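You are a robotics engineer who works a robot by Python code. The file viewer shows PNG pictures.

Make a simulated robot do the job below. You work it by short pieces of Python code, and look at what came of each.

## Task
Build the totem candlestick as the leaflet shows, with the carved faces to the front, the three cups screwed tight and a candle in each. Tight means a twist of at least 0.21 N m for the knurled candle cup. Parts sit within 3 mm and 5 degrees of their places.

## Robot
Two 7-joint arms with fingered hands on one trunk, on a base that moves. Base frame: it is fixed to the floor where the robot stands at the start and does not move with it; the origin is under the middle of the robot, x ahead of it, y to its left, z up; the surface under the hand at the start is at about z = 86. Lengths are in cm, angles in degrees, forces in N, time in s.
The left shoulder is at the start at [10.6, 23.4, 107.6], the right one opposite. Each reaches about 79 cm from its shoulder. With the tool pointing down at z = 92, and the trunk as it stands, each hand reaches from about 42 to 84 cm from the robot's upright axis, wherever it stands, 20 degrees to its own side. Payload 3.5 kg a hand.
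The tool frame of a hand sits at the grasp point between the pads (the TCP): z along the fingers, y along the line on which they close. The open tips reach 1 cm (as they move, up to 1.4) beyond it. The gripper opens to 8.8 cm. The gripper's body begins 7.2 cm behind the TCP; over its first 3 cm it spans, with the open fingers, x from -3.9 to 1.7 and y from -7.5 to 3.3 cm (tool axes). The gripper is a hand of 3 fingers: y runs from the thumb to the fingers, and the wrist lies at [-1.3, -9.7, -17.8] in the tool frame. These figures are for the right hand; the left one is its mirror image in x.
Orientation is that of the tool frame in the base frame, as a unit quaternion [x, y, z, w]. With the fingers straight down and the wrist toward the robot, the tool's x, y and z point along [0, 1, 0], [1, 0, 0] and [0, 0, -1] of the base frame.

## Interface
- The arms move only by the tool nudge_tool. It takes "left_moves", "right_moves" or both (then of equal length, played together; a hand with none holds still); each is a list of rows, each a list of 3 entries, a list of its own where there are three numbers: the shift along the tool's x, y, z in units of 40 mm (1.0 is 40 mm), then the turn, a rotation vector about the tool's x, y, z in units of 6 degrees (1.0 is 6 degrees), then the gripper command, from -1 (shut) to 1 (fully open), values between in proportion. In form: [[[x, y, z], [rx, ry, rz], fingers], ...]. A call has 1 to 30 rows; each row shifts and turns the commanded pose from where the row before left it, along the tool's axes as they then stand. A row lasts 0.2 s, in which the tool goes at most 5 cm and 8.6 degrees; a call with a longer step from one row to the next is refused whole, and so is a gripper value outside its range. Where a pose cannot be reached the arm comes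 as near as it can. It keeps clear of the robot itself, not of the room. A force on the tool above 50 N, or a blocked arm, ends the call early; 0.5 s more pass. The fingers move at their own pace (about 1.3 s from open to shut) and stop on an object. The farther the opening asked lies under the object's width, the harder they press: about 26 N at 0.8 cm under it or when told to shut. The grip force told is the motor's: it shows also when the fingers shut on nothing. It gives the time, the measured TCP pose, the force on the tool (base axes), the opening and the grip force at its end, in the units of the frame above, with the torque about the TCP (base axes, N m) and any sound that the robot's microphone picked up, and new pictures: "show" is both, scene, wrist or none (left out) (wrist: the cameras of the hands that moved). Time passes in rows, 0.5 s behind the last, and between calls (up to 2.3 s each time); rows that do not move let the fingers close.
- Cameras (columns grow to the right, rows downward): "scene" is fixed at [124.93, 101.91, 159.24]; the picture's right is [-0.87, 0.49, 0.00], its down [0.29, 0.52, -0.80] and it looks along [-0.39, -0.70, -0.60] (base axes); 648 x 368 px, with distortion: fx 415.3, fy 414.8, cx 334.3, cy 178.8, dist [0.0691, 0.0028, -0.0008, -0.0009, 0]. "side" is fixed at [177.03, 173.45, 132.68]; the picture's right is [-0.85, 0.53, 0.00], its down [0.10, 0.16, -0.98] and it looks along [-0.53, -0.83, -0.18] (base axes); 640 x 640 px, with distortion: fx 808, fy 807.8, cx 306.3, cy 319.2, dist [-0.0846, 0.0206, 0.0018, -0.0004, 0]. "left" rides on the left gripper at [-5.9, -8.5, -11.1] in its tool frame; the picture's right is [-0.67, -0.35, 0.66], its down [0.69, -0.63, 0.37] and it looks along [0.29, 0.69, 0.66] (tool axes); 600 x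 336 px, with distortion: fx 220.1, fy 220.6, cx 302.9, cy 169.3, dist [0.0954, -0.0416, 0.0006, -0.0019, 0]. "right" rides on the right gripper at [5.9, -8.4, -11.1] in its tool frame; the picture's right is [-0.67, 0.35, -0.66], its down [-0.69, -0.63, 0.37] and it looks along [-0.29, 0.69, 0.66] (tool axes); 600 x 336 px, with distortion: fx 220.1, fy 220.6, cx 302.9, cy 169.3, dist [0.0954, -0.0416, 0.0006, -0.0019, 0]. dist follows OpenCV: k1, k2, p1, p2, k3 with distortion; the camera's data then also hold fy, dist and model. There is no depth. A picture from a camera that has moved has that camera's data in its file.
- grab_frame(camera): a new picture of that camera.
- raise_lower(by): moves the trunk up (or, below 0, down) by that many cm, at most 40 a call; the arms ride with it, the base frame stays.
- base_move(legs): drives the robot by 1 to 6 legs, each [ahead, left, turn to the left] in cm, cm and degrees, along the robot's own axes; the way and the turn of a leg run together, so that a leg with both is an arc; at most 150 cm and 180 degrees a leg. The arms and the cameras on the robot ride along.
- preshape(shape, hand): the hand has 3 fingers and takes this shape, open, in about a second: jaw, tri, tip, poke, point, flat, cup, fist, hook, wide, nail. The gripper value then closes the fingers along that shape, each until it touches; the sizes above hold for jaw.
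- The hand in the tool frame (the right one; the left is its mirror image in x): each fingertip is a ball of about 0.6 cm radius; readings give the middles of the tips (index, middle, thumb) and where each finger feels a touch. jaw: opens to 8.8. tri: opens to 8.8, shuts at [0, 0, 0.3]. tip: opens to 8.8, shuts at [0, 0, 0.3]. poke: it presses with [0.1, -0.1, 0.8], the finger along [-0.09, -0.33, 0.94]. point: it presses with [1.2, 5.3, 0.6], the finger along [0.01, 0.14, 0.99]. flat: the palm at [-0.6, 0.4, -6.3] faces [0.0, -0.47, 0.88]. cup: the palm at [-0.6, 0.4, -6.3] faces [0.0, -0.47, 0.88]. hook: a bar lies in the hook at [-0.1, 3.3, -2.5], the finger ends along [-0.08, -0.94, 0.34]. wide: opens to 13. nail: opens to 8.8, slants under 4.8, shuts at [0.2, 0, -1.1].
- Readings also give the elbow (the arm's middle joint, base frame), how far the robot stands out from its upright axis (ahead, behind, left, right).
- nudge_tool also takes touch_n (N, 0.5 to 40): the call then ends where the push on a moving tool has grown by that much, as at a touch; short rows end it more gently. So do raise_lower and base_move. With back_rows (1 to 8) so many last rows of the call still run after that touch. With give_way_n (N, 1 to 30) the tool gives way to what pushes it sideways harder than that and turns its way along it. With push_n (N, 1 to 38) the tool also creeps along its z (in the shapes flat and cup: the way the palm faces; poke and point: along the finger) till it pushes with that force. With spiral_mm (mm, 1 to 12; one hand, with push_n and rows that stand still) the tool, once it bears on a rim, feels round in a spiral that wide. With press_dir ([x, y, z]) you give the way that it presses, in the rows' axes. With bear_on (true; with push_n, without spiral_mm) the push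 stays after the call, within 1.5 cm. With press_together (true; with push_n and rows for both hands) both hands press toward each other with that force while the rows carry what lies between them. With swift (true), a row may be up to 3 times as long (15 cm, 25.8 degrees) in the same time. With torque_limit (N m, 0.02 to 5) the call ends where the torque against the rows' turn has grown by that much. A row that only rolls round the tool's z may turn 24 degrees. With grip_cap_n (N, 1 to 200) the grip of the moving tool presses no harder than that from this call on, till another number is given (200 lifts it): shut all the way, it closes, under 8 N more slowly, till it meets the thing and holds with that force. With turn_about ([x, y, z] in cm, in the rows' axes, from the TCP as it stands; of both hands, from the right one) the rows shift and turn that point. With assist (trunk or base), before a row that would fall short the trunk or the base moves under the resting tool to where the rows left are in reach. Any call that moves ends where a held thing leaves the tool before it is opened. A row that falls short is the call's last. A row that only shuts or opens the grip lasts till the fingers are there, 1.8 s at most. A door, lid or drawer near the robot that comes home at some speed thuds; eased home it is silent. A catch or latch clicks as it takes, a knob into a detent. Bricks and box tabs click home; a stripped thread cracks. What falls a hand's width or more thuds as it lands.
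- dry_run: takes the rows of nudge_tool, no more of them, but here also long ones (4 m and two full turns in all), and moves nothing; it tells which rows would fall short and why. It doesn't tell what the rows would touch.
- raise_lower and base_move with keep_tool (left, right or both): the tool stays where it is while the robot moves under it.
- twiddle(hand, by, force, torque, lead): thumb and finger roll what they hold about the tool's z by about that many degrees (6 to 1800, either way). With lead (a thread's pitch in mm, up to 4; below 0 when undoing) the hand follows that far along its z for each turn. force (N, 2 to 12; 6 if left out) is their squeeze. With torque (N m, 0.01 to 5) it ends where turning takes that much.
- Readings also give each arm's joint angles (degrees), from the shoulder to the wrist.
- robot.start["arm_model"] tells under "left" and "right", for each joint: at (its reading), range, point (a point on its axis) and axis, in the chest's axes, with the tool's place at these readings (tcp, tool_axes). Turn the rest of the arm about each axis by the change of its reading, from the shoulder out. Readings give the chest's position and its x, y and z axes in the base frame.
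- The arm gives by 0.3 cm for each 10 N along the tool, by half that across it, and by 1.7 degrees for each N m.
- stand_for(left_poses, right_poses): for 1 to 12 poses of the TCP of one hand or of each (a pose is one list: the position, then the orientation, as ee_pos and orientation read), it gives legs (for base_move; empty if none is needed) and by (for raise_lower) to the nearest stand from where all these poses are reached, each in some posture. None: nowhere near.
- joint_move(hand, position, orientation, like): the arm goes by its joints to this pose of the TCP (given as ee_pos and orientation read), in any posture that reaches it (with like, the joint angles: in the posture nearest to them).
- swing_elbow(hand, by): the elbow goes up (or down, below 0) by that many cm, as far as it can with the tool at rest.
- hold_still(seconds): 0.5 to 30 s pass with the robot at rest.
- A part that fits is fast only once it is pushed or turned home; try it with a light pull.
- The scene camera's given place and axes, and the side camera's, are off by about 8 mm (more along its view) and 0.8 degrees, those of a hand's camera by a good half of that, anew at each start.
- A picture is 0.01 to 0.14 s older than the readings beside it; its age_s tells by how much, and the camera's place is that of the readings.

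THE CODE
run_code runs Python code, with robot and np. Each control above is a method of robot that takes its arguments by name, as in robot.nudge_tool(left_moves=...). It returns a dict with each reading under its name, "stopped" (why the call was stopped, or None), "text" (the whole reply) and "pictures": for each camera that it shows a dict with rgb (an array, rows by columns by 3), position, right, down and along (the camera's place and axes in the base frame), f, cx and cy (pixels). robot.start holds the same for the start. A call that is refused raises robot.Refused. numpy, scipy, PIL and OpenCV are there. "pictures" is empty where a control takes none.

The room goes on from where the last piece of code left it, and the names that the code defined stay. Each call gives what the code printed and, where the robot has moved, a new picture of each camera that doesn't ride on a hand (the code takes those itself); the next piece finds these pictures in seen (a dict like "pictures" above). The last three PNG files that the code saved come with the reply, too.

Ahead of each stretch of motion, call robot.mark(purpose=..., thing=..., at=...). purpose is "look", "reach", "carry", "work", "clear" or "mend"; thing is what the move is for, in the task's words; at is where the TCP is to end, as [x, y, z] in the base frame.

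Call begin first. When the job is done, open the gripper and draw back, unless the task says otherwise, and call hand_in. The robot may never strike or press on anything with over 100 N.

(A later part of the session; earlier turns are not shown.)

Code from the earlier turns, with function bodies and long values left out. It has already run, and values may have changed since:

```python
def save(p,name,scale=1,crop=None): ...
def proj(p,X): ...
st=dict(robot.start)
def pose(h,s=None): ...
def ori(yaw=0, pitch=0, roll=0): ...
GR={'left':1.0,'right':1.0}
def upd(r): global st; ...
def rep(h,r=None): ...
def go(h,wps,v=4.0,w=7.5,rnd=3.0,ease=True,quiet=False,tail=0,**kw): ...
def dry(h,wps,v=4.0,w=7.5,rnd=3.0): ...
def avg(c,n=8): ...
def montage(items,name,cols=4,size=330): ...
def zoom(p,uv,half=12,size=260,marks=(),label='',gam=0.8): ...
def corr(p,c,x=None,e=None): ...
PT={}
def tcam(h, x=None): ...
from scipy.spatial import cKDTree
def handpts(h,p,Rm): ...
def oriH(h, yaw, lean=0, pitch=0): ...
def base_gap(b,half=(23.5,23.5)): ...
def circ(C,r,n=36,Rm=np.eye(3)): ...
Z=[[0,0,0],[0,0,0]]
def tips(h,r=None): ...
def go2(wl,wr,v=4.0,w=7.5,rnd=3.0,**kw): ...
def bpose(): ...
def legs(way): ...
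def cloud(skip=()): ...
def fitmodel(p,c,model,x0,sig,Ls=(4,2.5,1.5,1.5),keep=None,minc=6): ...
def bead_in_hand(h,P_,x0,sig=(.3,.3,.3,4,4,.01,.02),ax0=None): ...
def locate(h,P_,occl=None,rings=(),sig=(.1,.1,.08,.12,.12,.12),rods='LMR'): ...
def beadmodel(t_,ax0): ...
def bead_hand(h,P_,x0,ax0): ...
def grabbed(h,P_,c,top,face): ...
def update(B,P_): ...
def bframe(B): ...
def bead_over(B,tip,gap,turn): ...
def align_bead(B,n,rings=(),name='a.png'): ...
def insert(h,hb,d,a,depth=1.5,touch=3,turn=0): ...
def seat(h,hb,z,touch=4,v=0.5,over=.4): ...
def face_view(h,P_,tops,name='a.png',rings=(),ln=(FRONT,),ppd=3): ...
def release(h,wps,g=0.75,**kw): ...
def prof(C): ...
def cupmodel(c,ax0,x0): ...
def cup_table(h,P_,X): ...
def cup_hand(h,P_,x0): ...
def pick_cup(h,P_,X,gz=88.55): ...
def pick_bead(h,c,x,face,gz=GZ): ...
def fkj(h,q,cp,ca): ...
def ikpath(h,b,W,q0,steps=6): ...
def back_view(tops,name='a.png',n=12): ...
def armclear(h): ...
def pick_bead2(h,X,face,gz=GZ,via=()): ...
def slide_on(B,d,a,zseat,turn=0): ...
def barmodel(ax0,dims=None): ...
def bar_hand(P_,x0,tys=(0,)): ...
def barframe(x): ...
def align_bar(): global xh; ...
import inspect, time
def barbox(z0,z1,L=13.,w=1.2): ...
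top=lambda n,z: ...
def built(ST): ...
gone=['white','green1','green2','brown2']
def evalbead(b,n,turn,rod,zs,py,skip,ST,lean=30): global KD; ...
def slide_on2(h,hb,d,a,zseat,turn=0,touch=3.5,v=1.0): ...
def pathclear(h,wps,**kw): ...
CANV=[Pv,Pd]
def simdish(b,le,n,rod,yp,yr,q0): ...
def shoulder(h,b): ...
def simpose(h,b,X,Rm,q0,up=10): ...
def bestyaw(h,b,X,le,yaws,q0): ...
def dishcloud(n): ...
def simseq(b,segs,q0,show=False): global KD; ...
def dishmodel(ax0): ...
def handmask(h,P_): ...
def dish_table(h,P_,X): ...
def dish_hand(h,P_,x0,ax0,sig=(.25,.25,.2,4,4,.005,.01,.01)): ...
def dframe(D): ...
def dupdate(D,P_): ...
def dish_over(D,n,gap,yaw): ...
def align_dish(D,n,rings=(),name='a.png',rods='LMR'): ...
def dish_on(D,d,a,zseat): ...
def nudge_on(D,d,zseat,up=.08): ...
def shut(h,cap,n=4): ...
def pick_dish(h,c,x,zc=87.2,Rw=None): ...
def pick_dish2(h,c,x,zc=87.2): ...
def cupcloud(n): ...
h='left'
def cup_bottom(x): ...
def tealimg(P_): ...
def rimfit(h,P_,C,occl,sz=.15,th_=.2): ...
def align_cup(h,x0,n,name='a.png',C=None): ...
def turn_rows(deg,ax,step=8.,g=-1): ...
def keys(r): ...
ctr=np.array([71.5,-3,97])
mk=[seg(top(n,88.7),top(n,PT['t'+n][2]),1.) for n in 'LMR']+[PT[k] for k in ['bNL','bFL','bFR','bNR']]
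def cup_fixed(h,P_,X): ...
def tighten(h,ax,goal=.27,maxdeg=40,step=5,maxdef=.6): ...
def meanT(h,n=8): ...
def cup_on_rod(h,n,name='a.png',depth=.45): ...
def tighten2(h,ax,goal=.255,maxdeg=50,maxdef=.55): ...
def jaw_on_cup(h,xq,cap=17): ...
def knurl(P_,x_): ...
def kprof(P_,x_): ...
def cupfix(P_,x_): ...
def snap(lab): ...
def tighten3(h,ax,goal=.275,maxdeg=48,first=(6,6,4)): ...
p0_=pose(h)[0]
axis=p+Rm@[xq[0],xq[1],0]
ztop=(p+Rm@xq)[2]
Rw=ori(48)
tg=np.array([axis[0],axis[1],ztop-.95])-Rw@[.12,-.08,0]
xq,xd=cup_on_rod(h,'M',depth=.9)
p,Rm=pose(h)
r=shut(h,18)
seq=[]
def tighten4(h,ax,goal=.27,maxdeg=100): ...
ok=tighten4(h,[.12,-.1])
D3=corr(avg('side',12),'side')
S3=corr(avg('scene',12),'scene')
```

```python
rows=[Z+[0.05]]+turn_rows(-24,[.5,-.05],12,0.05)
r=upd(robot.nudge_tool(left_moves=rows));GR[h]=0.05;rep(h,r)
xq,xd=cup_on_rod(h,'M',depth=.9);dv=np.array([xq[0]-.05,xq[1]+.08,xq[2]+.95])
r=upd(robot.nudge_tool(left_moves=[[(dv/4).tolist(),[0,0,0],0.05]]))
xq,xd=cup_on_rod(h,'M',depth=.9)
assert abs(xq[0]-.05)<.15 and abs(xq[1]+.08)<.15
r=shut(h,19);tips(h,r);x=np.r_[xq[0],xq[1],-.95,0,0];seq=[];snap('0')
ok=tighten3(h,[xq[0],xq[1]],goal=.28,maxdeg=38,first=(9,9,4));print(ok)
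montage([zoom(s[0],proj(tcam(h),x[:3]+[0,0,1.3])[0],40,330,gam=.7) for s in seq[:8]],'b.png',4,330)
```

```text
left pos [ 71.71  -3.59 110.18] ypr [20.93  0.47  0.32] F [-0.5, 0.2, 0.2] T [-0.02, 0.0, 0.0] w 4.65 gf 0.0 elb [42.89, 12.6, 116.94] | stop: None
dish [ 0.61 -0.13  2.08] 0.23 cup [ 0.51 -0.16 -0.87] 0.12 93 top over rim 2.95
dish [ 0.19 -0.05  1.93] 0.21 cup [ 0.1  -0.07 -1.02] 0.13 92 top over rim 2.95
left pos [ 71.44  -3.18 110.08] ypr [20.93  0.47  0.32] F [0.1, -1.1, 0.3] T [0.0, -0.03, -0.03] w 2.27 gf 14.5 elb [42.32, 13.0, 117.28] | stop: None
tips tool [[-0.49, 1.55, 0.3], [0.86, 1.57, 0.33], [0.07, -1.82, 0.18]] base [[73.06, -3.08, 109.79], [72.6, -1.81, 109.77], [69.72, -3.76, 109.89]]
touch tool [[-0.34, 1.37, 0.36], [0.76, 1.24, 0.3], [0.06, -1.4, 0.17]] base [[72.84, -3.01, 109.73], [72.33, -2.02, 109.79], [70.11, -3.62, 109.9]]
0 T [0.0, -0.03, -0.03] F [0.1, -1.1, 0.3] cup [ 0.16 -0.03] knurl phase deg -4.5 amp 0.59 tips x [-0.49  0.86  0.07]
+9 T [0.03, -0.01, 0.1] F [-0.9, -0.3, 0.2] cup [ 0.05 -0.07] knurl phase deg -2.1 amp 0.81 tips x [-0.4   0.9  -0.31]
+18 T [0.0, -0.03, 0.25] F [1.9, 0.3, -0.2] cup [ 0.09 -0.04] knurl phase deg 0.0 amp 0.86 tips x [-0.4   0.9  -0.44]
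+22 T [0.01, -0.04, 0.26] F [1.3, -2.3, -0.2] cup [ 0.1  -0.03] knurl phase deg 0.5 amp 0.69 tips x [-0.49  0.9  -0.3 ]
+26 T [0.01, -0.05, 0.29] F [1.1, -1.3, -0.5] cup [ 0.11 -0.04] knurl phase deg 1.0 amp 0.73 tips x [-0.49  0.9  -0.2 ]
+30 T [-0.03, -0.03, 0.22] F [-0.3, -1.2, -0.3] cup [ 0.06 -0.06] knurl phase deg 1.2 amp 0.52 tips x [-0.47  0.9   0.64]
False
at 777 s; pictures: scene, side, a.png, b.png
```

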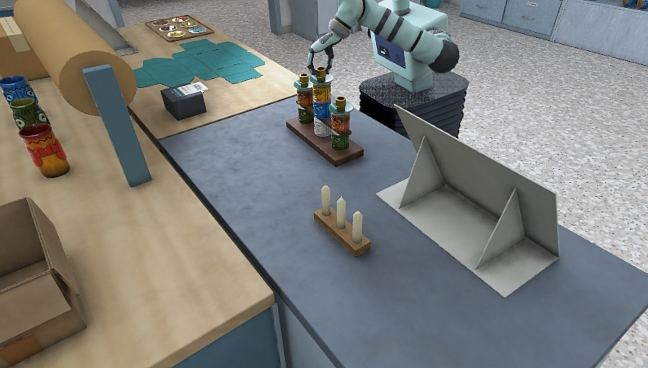

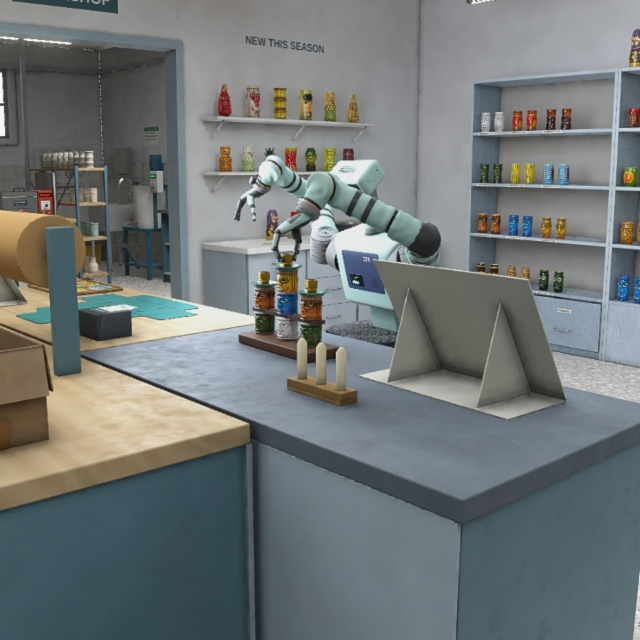

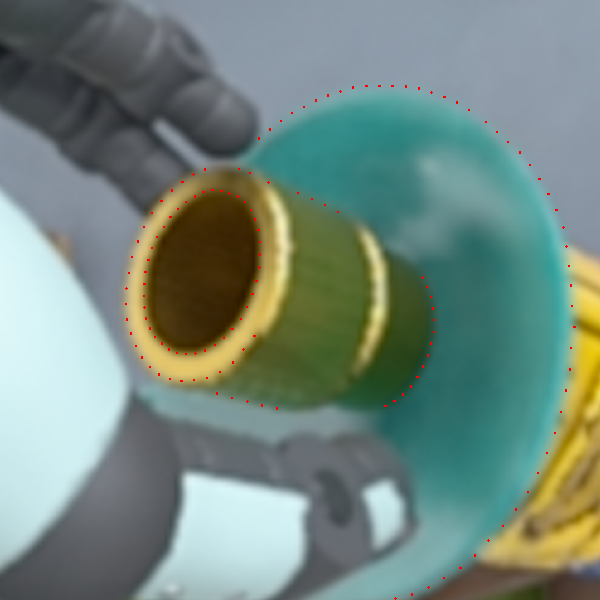

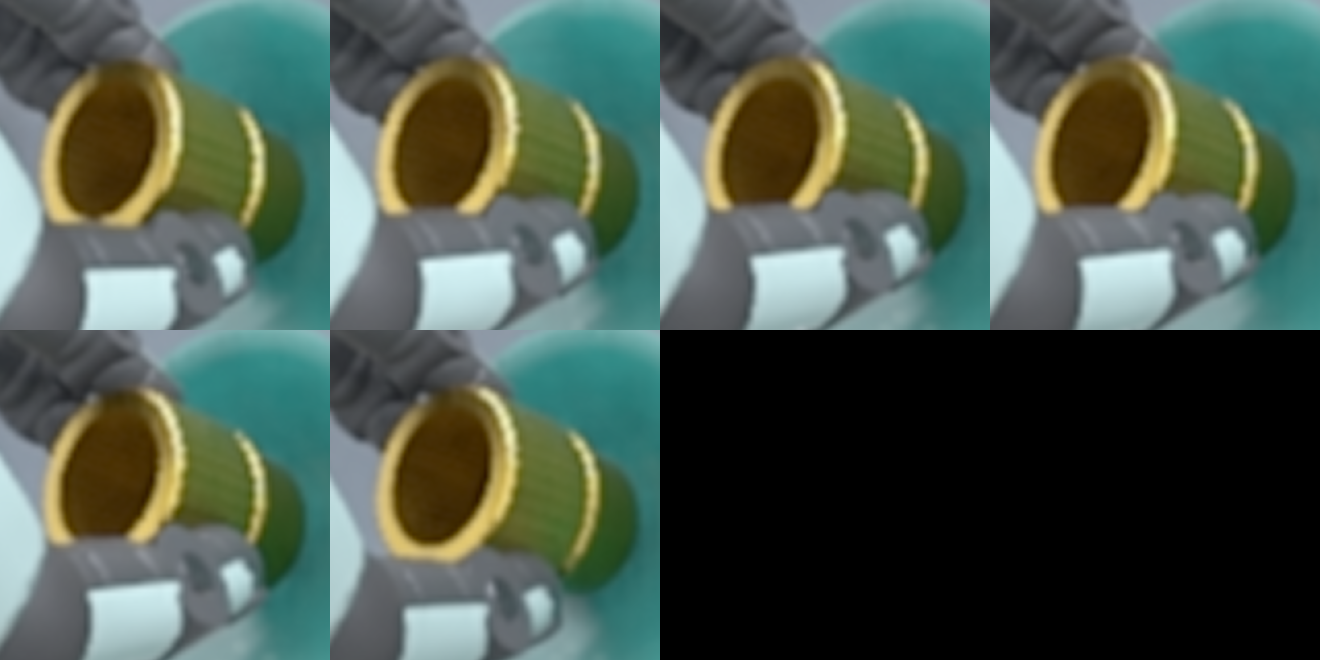

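```python
p,Rm=pose(h)
robot.mark(purpose='clear',thing='candle cup',at=(p+[0,0,7]).tolist())
r=release(h,[(p+[0,0,7],Rm,0.2)],g=0.1,v=3)
Pu=avg(h,4);save(Pu,'a.png',2)
qL=st['left_joint angles'];qR=st['right_joint angles'];print(qL,qR)
CUPZ={'L':105.55,'M':111.05,'R':105.55}
base_cloud=np.concatenate([cloud(gone+['c1','c2','c3']),built({'L':101.3,'M':106.8,'R':101.3})]+[dishcloud(k) for k in 'LMR']+[cupcloud(k) for k in 'LMR'])
KD=cKDTree(base_cloud)
def bestyaw2(h,b,X,le,pi,yaws,q0,up=6):
    out=[(r_,y) for y in yaws for r_ in [simpose(h,b,np.array(X,float),oriH(h,y,le,pi),q0,up)] if r_]
    return max(out,key=lambda a:min(a[0][0]*2,a[0][1])) if out else None
q0s={'left':[108.8,74.8,-59.5,94.6,114.2,-114.3,94.4],'right':[113.0,70.0,-79.1,103.3,-119.6,64.2,-108.1]}
t0=time.time();RES=[]
for hh in ('left','right'):
  for hd in (-40,-20,0,20,40,60):
    for by in range(-30,51,10):
      bx=max(x_ for x_ in np.arange(0,40,.5) if base_gap((x_,by,hd))>3)
      for dz in (6,14,22):
        b=(float(bx),by,hd,dz)
        for le in (0,20,35):
            r3=bestyaw2(hh,b,[*PT['c3'][:2],94.],le,0,range(-60,91,15),q0s[hh])
            if r3 and min(r3[0][0]*2,r3[0][1])>5: RES.append((hh,b,le,r3))
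print(time.time()-t0,len(RES))
for hh in ('left','right'):
  for le in (0,20,35):
    for a in sorted([a for a in RES if a[0]==hh and a[2]==le],key=lambda a:-min(a[3][0][0]*2,a[3][0][1]))[:7]: print(a)
```

```text
left pos [ 71.29  -3.13 116.9 ] ypr [-8.92  0.14  0.34] F [-0.6, 0.0, 0.2] T [0.01, 0.03, 0.0] w 5.3 gf 0.1 elb [42.18, 12.17, 117.88] | stop: None
[112.3, 73.4, -51.9, 82.3, 124.3, -112.6, 62.3] [91.7, 143.8, -39.4, 124.0, -131.6, 135.9, -138.5]
67.16780638694763 38
('left', (9.0, 10, -40, 22), 0, ((3.3, 42.0, 55), 75))
('left', (8.0, 20, -40, 22), 0, ((3.2, 28.0, 54), 75))
('left', (10.5, 0, -40, 22), 0, ((3.0, 42.0, 57), 75))
('right', (4.0, 50, 60, 22), 0, ((4.8, 26.0, 54), -60))
('right', (5.0, 40, 60, 22), 0, ((4.4, 36.0, 55), -60))
('right', (8.0, 20, 60, 22), 0, ((3.9, 8.0, 53), 45))
('right', (6.5, 30, 60, 22), 0, ((3.6, 36.0, 55), -45))
('right', (9.5, 10, 60, 22), 0, ((3.3, 10.0, 56), 45))
('right', (9.5, 10, 60, 14), 0, ((3.2, 7.0, 54), 45))
('right', (4.0, 50, 60, 14), 0, ((3.1, 26.0, 52), -60))
('right', (9.5, 10, 60, 6), 20, ((5.0, 19.0, 53), 30))
('right', (9.5, 10, 60, 14), 20, ((4.9, 24.0, 54), 30))
('right', (9.5, 10, 60, 22), 20, ((4.5, 19.0, 56), 30))
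('right', (11.0, 0, 60, 6), 20, ((4.2, 17.0, 57), 30))
('right', (8.0, 20, 60, 14), 20, ((4.0, 11.0, 52), 30))
('right', (8.0, 20, 60, 6), 20, ((3.6, 9.0, 50), 30))
('right', (8.5, 20, 40, 14), 20, ((3.1, 7.0, 56), 30))
('right', (11.0, 0, 60, 14), 35, ((5.5, 51.0, 56), 15))
('right', (9.5, 10, 60, 14), 35, ((5.1, 53.0, 52), 15))
('right', (9.5, 10, 60, 6), 35, ((4.8, 54.0, 50), 15))
('right', (9.5, 10, 60, 22), 35, ((4.5, 48.0, 55), 15))
('right', (11.5, 30, 20, 6), 35, ((4.1, 28.0, 54), 15))
('right', (8.5, 20, 40, 14), 35, ((4.1, 42.0, 54), 15))
('right', (8.0, 20, 60, 6), 35, ((4.0, 40.0, 48), 15))
at 779 s; pictures: scene, side, a.png
```

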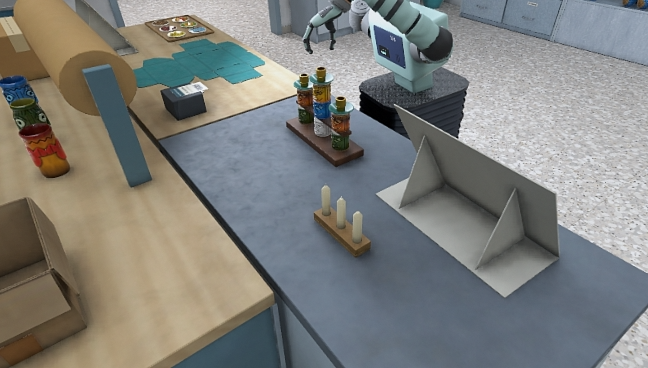

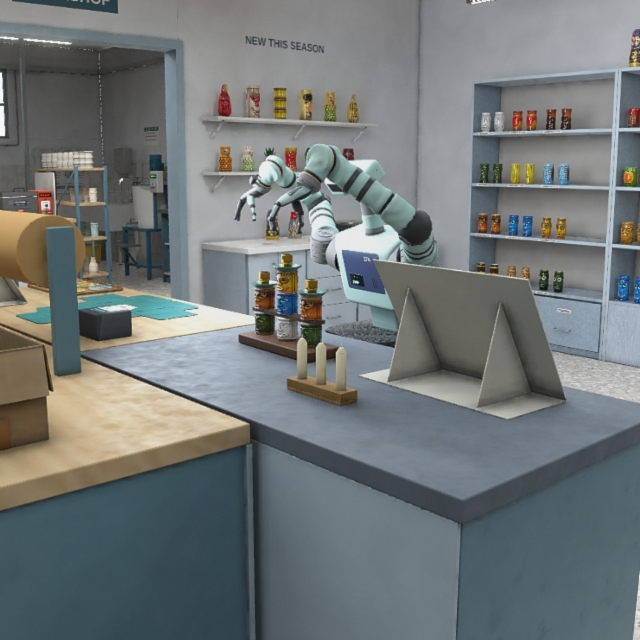

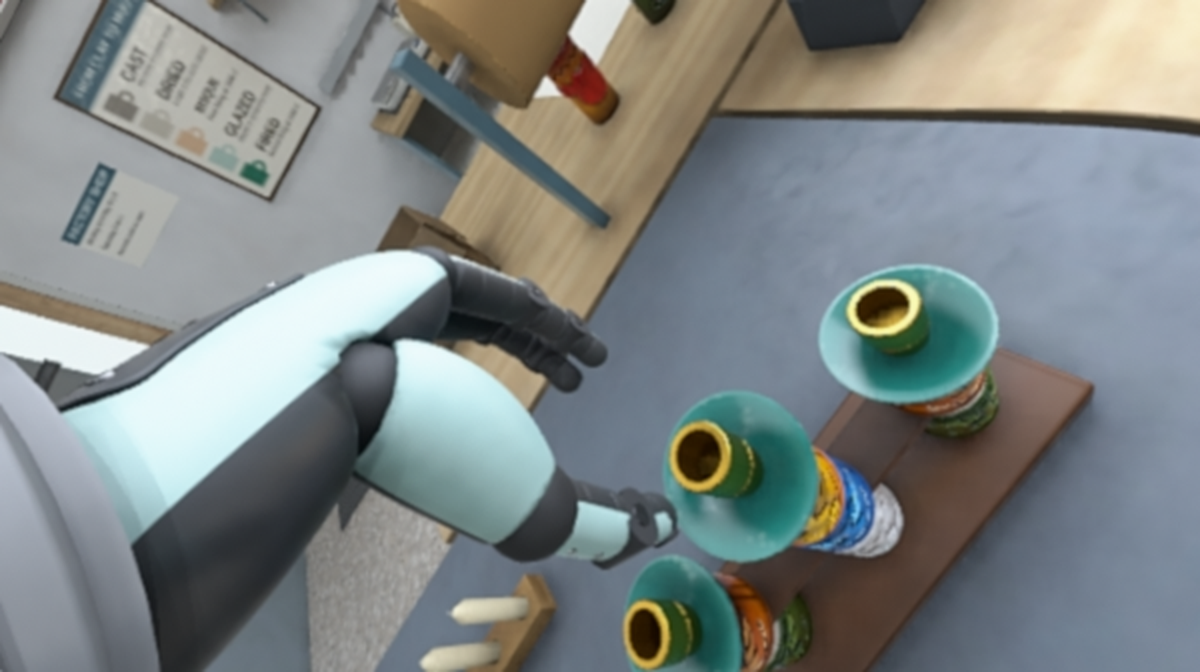

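```python
def candlecloud(n): return np.concatenate([circ(top(n,z),1.0,6) for z in np.arange(CUPZ[n]+1,CUPZ[n]+9,1.5)])
KDa=cKDTree(base_cloud);KDr=cKDTree(np.r_[base_cloud,candlecloud('R')]);KDm=cKDTree(np.r_[base_cloud,candlecloud('R'),candlecloud('M')])
sc=lambda r_:-9 if not r_ else min(r_[0][0]*2,r_[0][1])
t0=time.time();RES=[]
for hd in (50,62,74,86):
  for by in (-20,-10,0,10):
    bx=max(x_ for x_ in np.arange(0,40,.5) if base_gap((x_,by,hd))>3)
    for dz in (6,15):
      b=(float(bx),by,hd,dz)
      for le in (12,25):
        KD=KDm;r3=bestyaw2('right',b,[*PT['c3'][:2],94.],le,0,range(10,71,10),q0s['right'])
        KD=KDa;r3a=bestyaw2('right',b,[*PT['c3'][:2],94.],le,0,range(10,71,10),q0s['right'])
        if sc(r3a)<5: continue
        KD=KDm;r1=bestyaw2('right',b,[*PT['c1'][:2],94.],le,0,range(-10,61,10),q0s['right'])
        KD=KDa;pl=[bestyaw2('right',b,top(n,CUPZ[n]+6),le,0,range(-45,46,15),q0s['right'],up=3) for n in 'RML']
        RES.append((b,le,r3a,r3,r1,pl));print(b,le,'c3',r3a,r3,'c1',r1,'|',pl)
print(time.time()-t0)
```

```text
(9.0, 10, 50, 6) 12 c3 ((2.5, 12.0, 56), 30) ((2.5, 12.0, 56), 30) c1 ((4.6, 32.0, 51), -10) | [None, ((10.3, 7.0, 34), -30), ((6.6, 13.0, 30), -15)]
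(9.0, 10, 50, 6) 25 c3 ((4.1, 33.0, 55), 20) ((4.1, 33.0, 55), 20) c1 ((2.7, 29.0, 49), -10) | [None, ((9.8, 4.0, 31), -45), ((5.3, 8.0, 27), -30)]
(9.0, 10, 50, 15) 25 c3 ((3.6, 38.0, 56), 20) ((3.6, 38.0, 56), 20) c1 ((3.5, 23.0, 50), -10) | [None, None, ((5.2, 2.0, 25), -15)]
(11.0, 0, 62, 6) 12 c3 ((3.3, 18.0, 56), 30) ((3.3, 18.0, 56), 30) c1 ((2.0, 31.0, 51), -10) | [None, ((10.3, 3.0, 32), -45), ((6.6, 9.0, 28), -15)]
(11.0, 0, 62, 6) 25 c3 ((4.1, 40.0, 55), 20) ((4.1, 40.0, 55), 20) c1 ((-0.5, 27.0, 49), -10) | [None, None, ((5.3, 4.0, 25), -30)]
(11.0, 0, 62, 15) 25 c3 ((4.3, 47.0, 56), 20) ((4.3, 47.0, 56), 20) c1 ((1.5, 22.0, 50), -10) | [None, None, None]
(9.5, 10, 62, 6) 12 c3 ((3.5, 21.0, 52), 30) ((3.5, 21.0, 52), 30) c1 ((4.4, 32.0, 47), -10) | [None, None, ((6.7, 2.0, 29), -45)]
(9.5, 10, 62, 6) 25 c3 ((5.8, 17.0, 52), 30) ((5.8, 17.0, 52), 30) c1 ((3.1, 30.0, 45), -10) | [None, None, None]
(9.5, 10, 62, 15) 12 c3 ((3.7, 29.0, 53), 30) ((3.7, 29.0, 53), 30) c1 ((6.2, 40.0, 49), 10) | [None, None, None]
(9.5, 10, 62, 15) 25 c3 ((5.7, 18.0, 54), 30) ((5.7, 18.0, 54), 30) c1 ((5.7, 20.0, 47), -10) | [None, None, None]
(14.0, -10, 74, 6) 12 c3 ((3.7, 19.0, 57), 30) ((3.7, 19.0, 57), 30) c1 ((0.3, 31.0, 52), -10) | [None, None, ((6.8, 7.0, 27), 0)]
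(14.0, -10, 74, 6) 25 c3 ((4.0, 44.0, 56), 20) ((4.0, 44.0, 56), 20) c1 ((-2.7, 27.0, 49), -10) | [None, None, ((5.3, 2.0, 25), -30)]
(14.0, -10, 74, 15) 25 c3 ((4.7, 42.0, 57), 20) ((4.7, 42.0, 57), 20) c1 ((0.7, 23.0, 51), -10) | [None, None, None]
(13.0, 0, 74, 6) 12 c3 ((5.9, 12.0, 53), 40) ((5.9, 12.0, 53), 40) c1 ((1.3, 29.0, 47), -10) | [None, None, None]
(13.0, 0, 74, 6) 25 c3 ((6.4, 29.0, 52), 30) ((4.6, 49.0, 50), 20) c1 ((-0.6, 26.0, 44), -10) | [None, None, None]
(13.0, 0, 74, 15) 12 c3 ((6.0, 19.0, 54), 40) ((6.0, 19.0, 54), 40) c1 ((5.7, 31.0, 48), 0) | [None, None, None]
(13.0, 0, 74, 15) 25 c3 ((6.8, 36.0, 53), 30) ((6.8, 36.0, 53), 30) c1 ((4.9, 18.0, 46), -10) | [None, None, None]
(11.5, 10, 74, 6) 12 c3 ((4.0, 26.0, 48), 30) ((4.0, 26.0, 48), 30) c1 ((4.6, 25.0, 44), -10) | [None, None, None]
(11.5, 10, 74, 6) 25 c3 ((5.9, 20.0, 49), 30) ((5.9, 20.0, 49), 30) c1 ((4.0, 19.0, 42), -10) | [None, None, None]
(11.5, 10, 74, 15) 12 c3 ((5.7, 13.0, 51), 40) ((5.7, 13.0, 51), 40) c1 ((9.3, 18.0, 48), 30) | [None, None, None]
(11.5, 10, 74, 15) 25 c3 ((6.1, 11.0, 50), 30) ((6.1, 11.0, 50), 30) c1 ((8.5, 13.0, 46), 10) | [None, None, None]
(18.5, -20, 86, 6) 25 c3 ((3.8, 45.0, 57), 10) ((3.8, 45.0, 57), 10) c1 ((-4.0, 28.0, 50), -10) | [None, None, ((5.8, 2.0, 27), -45)]
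(17.5, -10, 86, 6) 12 c3 ((6.8, 19.0, 53), 40) ((5.3, 35.0, 52), 30) c1 ((-0.2, 27.0, 47), -10) | [None, None, None]
(17.5, -10, 86, 6) 25 c3 ((6.0, 45.0, 51), 20) ((4.1, 40.0, 50), 10) c1 ((-2.7, 24.0, 44), -10) | [None, None, None]
(17.5, -10, 86, 15) 12 c3 ((6.7, 28.0, 54), 40) ((6.7, 28.0, 54), 40) c1 ((5.4, 30.0, 48), -10) | [None, None, None]
(17.5, -10, 86, 15) 25 c3 ((7.6, 48.0, 53), 30) ((6.4, 48.0, 53), 30) c1 ((4.8, 18.0, 46), -10) | [None, None, None]
(16.0, 0, 86, 6) 12 c3 ((6.4, 18.0, 49), 40) ((6.4, 18.0, 49), 40) c1 ((0.9, 19.0, 43), -10) | [None, None, None]
(16.0, 0, 86, 6) 25 c3 ((7.2, 28.0, 48), 30) ((5.6, 28.0, 48), 30) c1 ((-0.7, 13.0, 41), -10) | [None, None, None]
(16.0, 0, 86, 15) 12 c3 ((6.8, 29.0, 50), 40) ((6.8, 29.0, 50), 40) c1 ((7.9, 20.0, 45), 20) | [None, None, None]
(16.0, 0, 86, 15) 25 c3 ((7.2, 35.0, 50), 30) ((7.2, 35.0, 50), 30) c1 ((6.0, 10.0, 44), 10) | [None, None, None]
(14.5, 10, 86, 6) 12 c3 ((4.1, 15.0, 45), 30) ((4.1, 15.0, 45), 30) c1 ((4.6, 3.0, 41), -10) | [None, None, None]
(14.5, 10, 86, 6) 25 c3 ((6.0, 12.0, 46), 30) ((6.0, 12.0, 46), 30) c1 None | [None, None, None]
(14.5, 10, 86, 15) 12 c3 ((6.3, 14.0, 47), 40) ((6.3, 14.0, 47), 40) c1 ((4.7, 9.0, 42), -10) | [None, None, None]
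(14.5, 10, 86, 15) 25 c3 ((3.7, 9.0, 44), 10) ((3.7, 9.0, 44), 10) c1 ((6.9, 6.0, 44), 10) | [None, None, None]
39.09021973609924
at 779 s; pictures: none, as the robot has not moved
```

```python
t0=time.time();RES=[]
for hd in (0,12,24,36):
  for by in (14,21,28,35):
    bx=max(x_ for x_ in np.arange(0,40,.5) if base_gap((x_,by,hd))>2.5)
    for dz in (3,11):
      b=(float(bx),by,hd,dz)
      for le in (30,42,54):
        KD=KDm;r3=bestyaw2('right',b,[*PT['c3'][:2],94.],le,0,range(-20,41,8),q0s['right'])
        if sc(r3)<5: continue
        r1=bestyaw2('right',b,[*PT['c1'][:2],94.],le,0,range(-30,41,10),q0s['right'])
        pl=[]
        for n,K in (('R',KDa),('M',KDr),('L',KDm)):
            KD=K;pl.append(bestyaw2('right',b,top(n,CUPZ[n]+6),le,0,range(-90,16,15),q0s['right'],up=3))
        RES.append((b,le,r3,r1,pl));print(b,le,'c3',r3,'c1',r1,'|',pl)
print(time.time()-t0)
```

```text
(14.0, 28, 0, 3) 54 c3 ((3.2, 38.0, 57), -4) c1 ((1.1, 4.0, 52), -30) | [((8.1, 26.0, 36), -60), ((6.7, 20.0, 33), -60), ((4.1, 6.0, 29), -60)]
(13.0, 35, 0, 3) 54 c3 ((4.0, 23.0, 57), 4) c1 ((2.0, 6.0, 51), -30) | [((8.1, 18.0, 38), -75), ((6.7, 28.0, 36), -60), ((4.1, 10.0, 31), -60)]
(17.5, 14, 12, 3) 42 c3 ((2.7, 33.0, 57), -4) c1 ((1.2, 13.0, 52), -30) | [((8.9, 21.0, 34), -15), ((7.5, 13.0, 29), -60), ((6.9, 18.0, 36), -90)]
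(16.5, 21, 12, 3) 30 c3 ((3.7, 19.0, 57), 20) c1 ((3.0, 20.0, 51), -30) | [((9.6, 22.0, 34), -45), ((8.2, 18.0, 33), -60), ((6.2, 18.0, 36), -90)]
(16.5, 21, 12, 11) 30 c3 ((2.5, 39.0, 57), 12) c1 ((4.5, 17.0, 52), -20) | [((9.5, 20.0, 33), -30), ((7.1, 23.0, 35), 0), ((6.2, 19.0, 34), -90)]
(16.5, 21, 12, 11) 42 c3 ((3.6, 37.0, 56), 4) c1 ((3.4, 3.0, 50), -30) | [((8.9, 18.0, 37), -15), ((5.6, 19.0, 36), 0), ((6.9, 10.0, 31), -90)]
(15.5, 28, 12, 3) 30 c3 ((3.6, 20.0, 55), 20) c1 ((2.9, 20.0, 49), -30) | [((9.6, 21.0, 38), -45), ((8.2, 18.0, 35), -60), ((6.2, 13.0, 34), -90)]
(15.5, 28, 12, 3) 42 c3 ((2.5, 28.0, 51), -4) c1 ((2.0, 9.0, 47), -30) | [((8.9, 17.0, 34), -60), ((7.5, 18.0, 32), -60), ((3.9, 7.0, 27), -60)]
(15.5, 28, 12, 11) 30 c3 ((3.7, 22.0, 56), 20) c1 ((4.6, 17.0, 50), -20) | [((9.5, 22.0, 34), -60), ((7.6, 17.0, 31), -45), ((6.2, 13.0, 32), -90)]
(15.5, 28, 12, 11) 42 c3 ((3.9, 38.0, 53), 4) c1 ((1.8, 5.0, 48), -20) | [((8.9, 16.0, 32), -60), ((6.5, 13.0, 30), -45), ((6.9, 3.0, 29), -90)]
(14.5, 35, 12, 3) 30 c3 ((3.8, 16.0, 53), 20) c1 ((3.9, 27.0, 47), -20) | [((9.6, 20.0, 43), -45), ((8.2, 22.0, 38), -60), ((5.0, 9.0, 32), -75)]
(14.5, 35, 12, 3) 42 c3 ((3.2, 49.0, 50), 4) c1 ((3.1, 11.0, 45), -30) | [((8.4, 19.0, 37), -75), ((7.5, 24.0, 35), -60), ((3.9, 10.0, 28), -60)]
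(14.5, 35, 12, 11) 30 c3 ((3.1, 17.0, 54), 20) c1 ((4.5, 29.0, 49), -10) | [((9.5, 20.0, 38), -60), ((8.2, 23.0, 34), -60), ((5.0, 8.0, 29), -75)]
(14.5, 35, 12, 11) 42 c3 ((4.7, 32.0, 53), 12) c1 ((2.7, 10.0, 48), -20) | [((8.4, 18.0, 35), -75), ((7.5, 18.0, 32), -60), ((2.3, 7.0, 27), -45)]
(14.5, 35, 12, 11) 54 c3 ((3.1, 57.0, 52), 4) c1 ((-1.4, 23.0, 49), -10) | [((8.1, 12.0, 40), -45), ((6.7, 13.0, 30), -60), ((2.4, 4.0, 26), -45)]
(13.5, 14, 24, 3) 30 c3 ((3.2, 36.0, 57), 12) c1 ((3.1, 21.0, 52), -30) | [((9.6, 17.0, 32), -45), ((7.6, 19.0, 32), -45), ((6.2, 12.0, 37), -90)]
(13.5, 14, 24, 11) 42 c3 ((3.6, 39.0, 57), 4) c1 ((3.3, 4.0, 51), -30) | [((8.9, 7.0, 27), -45), ((5.6, 16.0, 33), 0), ((6.9, 9.0, 32), -90)]
(12.5, 21, 24, 3) 30 c3 ((3.4, 41.0, 55), 12) c1 ((3.0, 19.0, 49), -30) | [((9.5, 15.0, 34), -60), ((7.6, 22.0, 34), -45), ((6.2, 9.0, 35), -90)]
(12.5, 21, 24, 11) 30 c3 ((4.0, 25.0, 57), 20) c1 ((4.6, 17.0, 50), -20) | [((9.5, 12.0, 31), -60), ((7.1, 15.0, 31), -30), ((6.2, 10.0, 32), -90)]
(12.5, 21, 24, 11) 42 c3 ((3.6, 35.0, 54), 4) c1 ((1.8, 4.0, 49), -20) | [((8.4, 7.0, 28), -75), ((5.9, 9.0, 30), -30), ((6.9, 2.0, 29), -90)]
(11.5, 28, 24, 3) 30 c3 ((3.9, 21.0, 54), 20) c1 ((3.4, 25.0, 47), -20) | [((8.4, 13.0, 37), -75), ((7.6, 19.0, 37), -45), ((3.7, 10.0, 30), -60)]
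(11.5, 28, 24, 3) 42 c3 ((2.8, 29.0, 49), -4) c1 ((2.5, 10.0, 45), -30) | [((8.4, 9.0, 35), -75), ((7.5, 16.0, 33), -60), ((3.9, 7.0, 27), -60)]
(11.5, 28, 24, 11) 30 c3 ((3.7, 23.0, 55), 20) c1 ((4.5, 18.0, 48), -20) | [((8.4, 13.0, 35), -75), ((8.2, 17.0, 32), -60), ((3.7, 7.0, 27), -60)]
(11.5, 28, 24, 11) 42 c3 ((4.1, 41.0, 53), 12) c1 ((2.5, 7.0, 47), -20) | [((8.4, 7.0, 33), -75), ((7.5, 10.0, 29), -60), ((2.3, 2.0, 25), -45)]
(10.5, 35, 24, 3) 30 c3 ((3.4, 13.0, 52), 20) c1 ((4.2, 30.0, 47), -20) | [((8.4, 13.0, 42), -75), ((8.2, 17.0, 39), -60), ((3.7, 15.0, 32), -60)]
(10.5, 35, 24, 3) 42 c3 ((3.6, 53.0, 49), 4) c1 ((3.8, 13.0, 45), -30) | [((6.8, 10.0, 39), -90), ((8.5, 11.0, 36), -75), ((3.9, 12.0, 29), -60)]
(10.5, 35, 24, 11) 30 c3 ((2.8, 14.0, 53), 20) c1 ((5.6, 35.0, 49), -10) | [((7.2, 13.0, 40), -90), ((9.0, 12.0, 35), -75), ((3.7, 12.0, 29), -60)]
(10.5, 35, 24, 11) 42 c3 ((4.3, 27.0, 53), 12) c1 ((3.9, 12.0, 47), -20) | [((6.8, 11.0, 37), -90), ((8.5, 10.0, 32), -75), ((3.9, 6.0, 27), -60)]
(10.5, 35, 24, 11) 54 c3 ((4.2, 51.0, 51), 4) c1 ((-0.3, 27.0, 49), -10) | [((6.5, 2.0, 35), -90), ((8.1, 5.0, 30), -75), ((2.4, 3.0, 28), -45)]
(10.5, 14, 36, 3) 30 c3 ((2.9, 43.0, 55), 12) c1 ((3.2, 19.0, 50), -30) | [((9.5, 6.0, 32), -60), ((7.1, 15.0, 33), -30), ((2.6, 10.0, 28), -45)]
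(10.5, 14, 36, 11) 30 c3 ((4.4, 29.0, 57), 20) c1 ((3.5, 17.0, 50), -20) | [((8.4, 5.0, 29), -75), ((7.6, 9.0, 28), -45), ((6.2, 6.0, 32), -90)]
(10.5, 14, 36, 11) 42 c3 ((3.3, 34.0, 54), 4) c1 ((1.9, 4.0, 49), -20) | [((8.4, 4.0, 27), -75), ((6.5, 4.0, 26), -45), ((0.4, 10.0, 29), 0)]
(9.5, 21, 36, 3) 30 c3 ((3.5, 43.0, 52), 12) c1 ((3.2, 24.0, 47), -20) | [((8.4, 5.0, 35), -75), ((7.6, 10.0, 35), -45), ((2.6, 11.0, 29), -45)]
(9.5, 21, 36, 3) 42 c3 ((2.5, 27.0, 50), -4) c1 ((2.2, 9.0, 45), -30) | [None, ((7.5, 8.0, 31), -60), ((2.3, 5.0, 26), -45)]
(9.5, 21, 36, 11) 30 c3 ((4.3, 29.0, 55), 20) c1 ((4.6, 17.0, 48), -20) | [((7.2, 2.0, 34), -90), ((8.2, 8.0, 30), -60), ((3.7, 5.0, 26), -60)]
(9.5, 21, 36, 11) 42 c3 ((4.1, 35.0, 52), 4) c1 ((2.6, 5.0, 47), -20) | [((6.8, 2.0, 31), -90), ((8.5, 2.0, 27), -75), ((1.0, 3.0, 25), -30)]
(8.5, 28, 36, 3) 30 c3 ((4.0, 19.0, 52), 20) c1 ((4.4, 29.0, 46), -20) | [((7.2, 2.0, 40), -90), ((8.2, 8.0, 37), -60), ((3.7, 7.0, 30), -60)]
(8.5, 28, 36, 3) 42 c3 ((3.8, 51.0, 49), 4) c1 ((3.7, 12.0, 44), -30) | [None, ((8.5, 4.0, 34), -75), ((3.9, 8.0, 27), -60)]
(8.5, 28, 36, 3) 54 c3 ((2.8, 8.0, 46), -12) c1 ((0.2, 5.0, 44), -20) | [None, None, None]
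(8.5, 28, 36, 11) 30 c3 ((3.5, 22.0, 53), 20) c1 ((5.6, 31.0, 48), -10) | [((7.2, 4.0, 37), -90), ((9.0, 6.0, 33), -75), ((3.7, 8.0, 27), -60)]
(8.5, 28, 36, 11) 42 c3 ((4.7, 38.0, 52), 12) c1 ((3.9, 7.0, 46), -20) | [None, None, ((3.9, 2.0, 25), -60)]
(8.5, 28, 36, 11) 54 c3 ((3.7, 45.0, 51), 4) c1 ((-1.0, 8.0, 48), -10) | [None, None, None]
(7.5, 35, 36, 3) 30 c3 ((2.6, 9.0, 52), 20) c1 ((5.5, 49.0, 47), -10) | [((7.2, 5.0, 44), -90), ((9.0, 4.0, 40), -75), ((3.7, 6.0, 33), -60)]
(7.5, 35, 36, 3) 42 c3 ((4.1, 22.0, 50), 12) c1 ((4.5, 31.0, 45), -20) | [None, None, ((5.4, 5.0, 30), -75)]
(7.5, 35, 36, 3) 54 c3 ((3.8, 41.0, 49), 4) c1 ((1.8, 9.0, 45), -20) | [None, None, None]
(7.5, 35, 36, 11) 42 c3 ((3.6, 17.0, 52), 12) c1 ((5.6, 12.0, 47), -20) | [None, None, ((5.4, 3.0, 28), -75)]
(7.5, 35, 36, 11) 54 c3 ((4.5, 26.0, 51), 4) c1 ((1.7, 2.0, 47), -20) | [None, None, None]
54.36915707588196
at 779 s; pictures: none, as the robot has not moved
```

```python
CR=.95
def candle_vert(c,zs):
    # x: foot xy, lean x,y (cm per cm), radius ; outline of an upright candle between two heights
    def m(x):
        P=[];a_=np.array([x[2],x[3],1.]);a_/=np.linalg.norm(a_)
        for z in zs:
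            C=np.array([x[0],x[1],92.])+a_*(z-92);d=c['position']-C;d-=a_*(d@a_);L_=np.linalg.norm(d);d/=L_;t=np.cross(a_,d);s=x[4]/L_
            P+=[C+x[4]*(d*s+sg*t*np.sqrt(1-s*s)) for sg in (1,-1)]
        return np.array(P),np.tile(a_,(len(P),1))
    return m
ims=[]
for P_ in (CANV[0],CANV[2]):
    c=corr(P_,'right');ee=[]
    for n in ('c1','c2','c3'):
        uv=proj(c,[*PT[n][:2],93.])[0]
        x,e,q=fitmodel(P_,c,candle_vert(c,np.linspace(89.3,94.5,14)),[*PT[n][:2],0,0,.95],[.15,.15,.03,.03,.1],Ls=(3,2,1.5));print(n,x,round(q,2),len(e));ee.append(e)
    ims.append(zoom(P_,proj(c,[*PT['c2'][:2],92.])[0],85,640,ee+[proj(c,np.array([[*PT['c1'][:2],z] for z in range(86,99)]))],gam=1))
montage(ims,'a.png',2,640)
bC=(15,25,16,11);print(base_gap(bC));q=np.array(q0s['right'])
for n,cup,K,yp,yr in [('c1','R',KDa,-12,-45),('c2','M',KDr,4,-45),('c3','L',KDm,18,-70)]:
    KD=K;X=np.array([*PT[n][:2],94.]);Rp=oriH('right',yp,30);Rr=oriH('right',yr,30);T=top(cup,CUPZ[cup]+8.3)
    W=[(np.array([80,20,120.]),Rp),(X+[0,0,14],Rp),(X+[0,0,6],Rp),(X,Rp),(X+[0,0,10],Rp),(np.array([83,16,T[2]+1]),oriH('right',(yp+yr)/2,30)),(T,Rr),(T-[0,0,2.8],Rr),(T+[0,0,5],Rr)]
    o=ikpath('right',bC,W,q,steps=4);q=o[-1][3];print(n)
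    for w,o_ in zip(W,o):
        H,hr=handpts('right',*w);dd=KD.query(H)[0]-hr;print('   ',*o_,round(dd.min(),1),dd.argmin())
```

```text
c1 [88.5  31.23 -0.   -0.    1.05] 0.08 28
c2 [87.3  36.63  0.   -0.01  0.68] 0.13 27
c3 [86.45 42.96 -0.   -0.    1.04] 0.12 26
c1 [88.46 31.29 -0.01 -0.01  1.04] 0.15 26
c2 [87.41 36.63  0.01  0.01  1.02] 0.18 24
c3 [86.54 42.88  0.01 -0.    0.96] 0.1 12
2.0475452772159137
c1
    0.0 18.7 [ 54. -12. 130.] [ 118.   83.  -81.  105. -121.   75. -108.] 16.9 5
    0.0 10.1 [ 61.  -0. 124.] [ 107.   56.  -85.   80. -130.   62.  -98.] 9.8 0
    0.0 6.1 [ 62.  -0. 120.] [  99.   53.  -86.   81. -138.   56.  -90.] 5.8 0
    0.0 3.7 [ 62.   0. 117.] [  93.   50.  -87.   78. -144.   51.  -84.] 6.1 0
    0.0 7.6 [ 61.  -0. 123.] [ 103.   55.  -87.   81. -133.   58.  -93.] 7.3 0
    0.0 15.5 [ 54. -12. 129.] [ 115.   83.  -88.  107. -134.   78.  -91.] 15.2 2
    0.0 18.5 [ 32. -24. 126.] [ 113.  132.  -92.  121. -125.   70. -109.] 10.1 6
    0.0 16.4 [ 32. -24. 125.] [ 112.  133.  -96.  123. -127.   65. -104.] 7.5 6
    0.0 22.5 [ 33. -24. 126.] [ 113.  131.  -83.  117. -122.   80. -117.] 14.2 5
c2
    0.0 17.8 [ 54. -13. 130.] [ 117.   85.  -82.  100. -103.   64. -130.] 17.9 5
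    0.0 9.9 [ 62.   3. 124.] [ 108.   50.  -86.   72. -113.   51. -116.] 10.0 0
    0.0 5.9 [ 62.   3. 120.] [ 100.   48.  -88.   73. -120.   44. -108.] 6.2 0
    0.0 4.6 [ 62.   4. 117.] [  95.   44.  -88.   70. -125.   38. -103.] 6.5 0
    0.0 7.5 [ 62.   3. 122.] [ 104.   49.  -87.   73. -116.   47. -112.] 7.6 0
    0.0 19.1 [ 53. -12. 131.] [ 124.   84.  -91.  101. -121.   75. -106.] 19.0 2
    0.0 21.5 [ 38. -23. 126.] [ 130.  121.  -91.  128. -135.   97. -105.] 7.7 6
    0.0 19.2 [ 38. -23. 126.] [ 128.  122.  -95.  131. -136.   92. -100.] 5.4 6
    0.0 24.5 [ 40. -23. 127.] [ 133.  117.  -85.  122. -134.  106. -113.] 12.2 6
c3
    0.0 10.1 [ 53. -12. 131.] [ 123.   84.  -93.   92.  -80.   57. -155.] 13.2 0
    0.0 9.1 [ 61.   9. 125.] [ 113.   39.  -94.   56.  -84.   44. -143.] 11.5 0
    0.0 4.8 [ 62.   9. 121.] [ 106.   36.  -96.   56.  -86.   35. -139.] 8.0 0
    0.0 3.6 [ 62.  10. 117.] [ 100.   33.  -96.   52.  -87.   29. -139.] 8.3 0
    0.0 6.7 [ 62.   9. 123.] [ 109.   38.  -95.   57.  -85.   39. -141.] 9.3 0
    0.0 10.5 [ 52. -10. 135.] [ 143.   80. -125.  106. -120.   59.  -82.] 11.0 1
    0.0 16.0 [ 48. -14. 136.] [ 155.   87. -129.  133. -142.  113.  -56.] 2.4 6
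    0.0 14.6 [ 50. -14. 135.] [ 147.   87. -125.  135. -146.  113.  -52.] 2.4 6
    0.0 18.2 [ 48. -14. 136.] [ 156.   89. -120.  129. -143.  123.  -69.] 2.9 6
at 779 s; pictures: a.png
```

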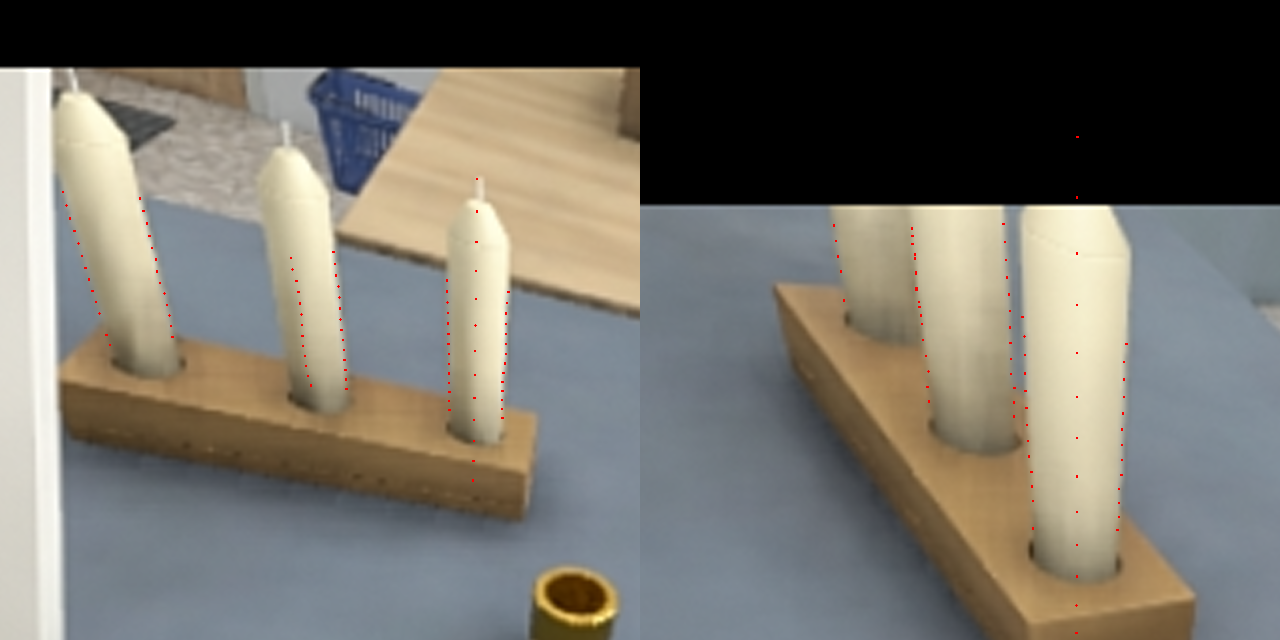

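```python
PT['c1'][:2]=[88.48,31.27];PT['c2'][:2]=[87.38,36.65];PT['c3'][:2]=[86.48,42.92]
bC=(14.2,27,17,11);KD=KDm;print(base_gap(bC),[simpose('right',bC,np.array([*PT[n][:2],94.2]),oriH('right',y,30),q0s['right'],6) for n,y in (('c1',-14),('c2',4),('c3',18))])
WL=[(np.array([52,1.5,120.]),ori(0),0.6)];WR=[(np.array([60,-53,118.]),oriH('right',-27,30),0.2)]
r1=dry('left',WL);r2=dry('right',WR);assert 'every row is in reach' in r1['text'] and 'every row is in reach' in r2['text']
robot.mark(purpose='reach',thing='candle',at=[*PT['c1'][:2],94.2])
r=go2(WL,WR);assert not r['stopped']
r=upd(robot.raise_lower(by=11));print(r['stopped'],st['chest position'],st['chest axes']);rep('left');rep('right')
r=upd(robot.base_move(legs=legs([(10.5,24,17)])));print(bpose(),r['stopped'])
if not r['stopped']:
    r=upd(robot.base_move(legs=legs([bC[:3]])));print(bpose(),r['stopped'],base_gap(bpose()))
rep('left');rep('right');h='right';Pv=avg(h,3);save(Pv,'a.png',1.5)
```

```text
2.2059172451055016 [(4.3, 20.0, 49), (4.5, 39.0, 52), (3.7, 31.0, 55)]
7 every row is in reach
left fingertips at the last pose, as now bent (base frame): [[55.4, 1.0, 119.8], [55.4, 2.4, 119.9], [49.0, 1.5, 119.9]]
9 every row is in reach
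right fingertips at the last pose, as now bent (base frame): [[64.8, -54.8, 118.3], [64.3, -55.8, 117.5], [55.7, -50.7, 118.1]]
left pos [ 52.3    1.55 120.24] ypr [-0.08 -0.24  0.08] F [0.0, -0.7, -0.2] T [-0.01, -0.01, -0.04] w 7.15 gf 0.1 elb [28.0, 18.98, 119.07] | stop: None
right pos [ 59.98 -52.83 118.  ] ypr [-26.99  -0.02  29.91] F [0.2, -0.4, 0.8] T [0.0, -0.03, -0.01] w 5.2 gf 0.1 elb [40.43, -79.3, 115.35] | stop: None
None [13.79, -32.07, 117.47] [[0.993, 0.0354, -0.1127], [-0.0356, 0.9994, -0.0001], [0.1126, 0.0042, 0.9936]]
left pos [ 52.3    1.38 131.01] ypr [-0.   -0.08 -0.24] F [-0.2, 0.3, 0.0] T [-0.02, -0.03, -0.01] w 7.15 gf 0.2 elb [26.31, 18.36, 131.22] | stop: None
right pos [ 60.25 -52.87 129.03] ypr [-27.06  -0.11  30.23] F [0.4, 0.3, -0.1] T [-0.01, 0.01, 0.0] w 5.21 gf 0.1 elb [34.82, -79.63, 129.95] | stop: None
[ 6.65 55.87 15.  ] gap 6.3
[10.3  23.39 17.7 ] None
[ 4.8   2.28 -0.7 ] gap 2.2
[13.72 27.47 16.7 ] None 2.7348790573347825
left pos [ 43.68  69.93 131.06] ypr [14.7  -0.27 -0.21] F [0.4, -0.1, 0.0] T [-0.01, -0.02, -0.01] w 7.15 gf 0.0 elb [13.8, 79.44, 131.08] | stop: None
right pos [ 65.41  19.44 129.12] ypr [-12.3    0.08  29.86] F [0.0, 0.4, -0.1] T [-0.01, -0.04, -0.02] w 5.21 gf 0.0 elb [47.01, -12.88, 129.85] | stop: None
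at 789 s; pictures: scene, side, a.png
```

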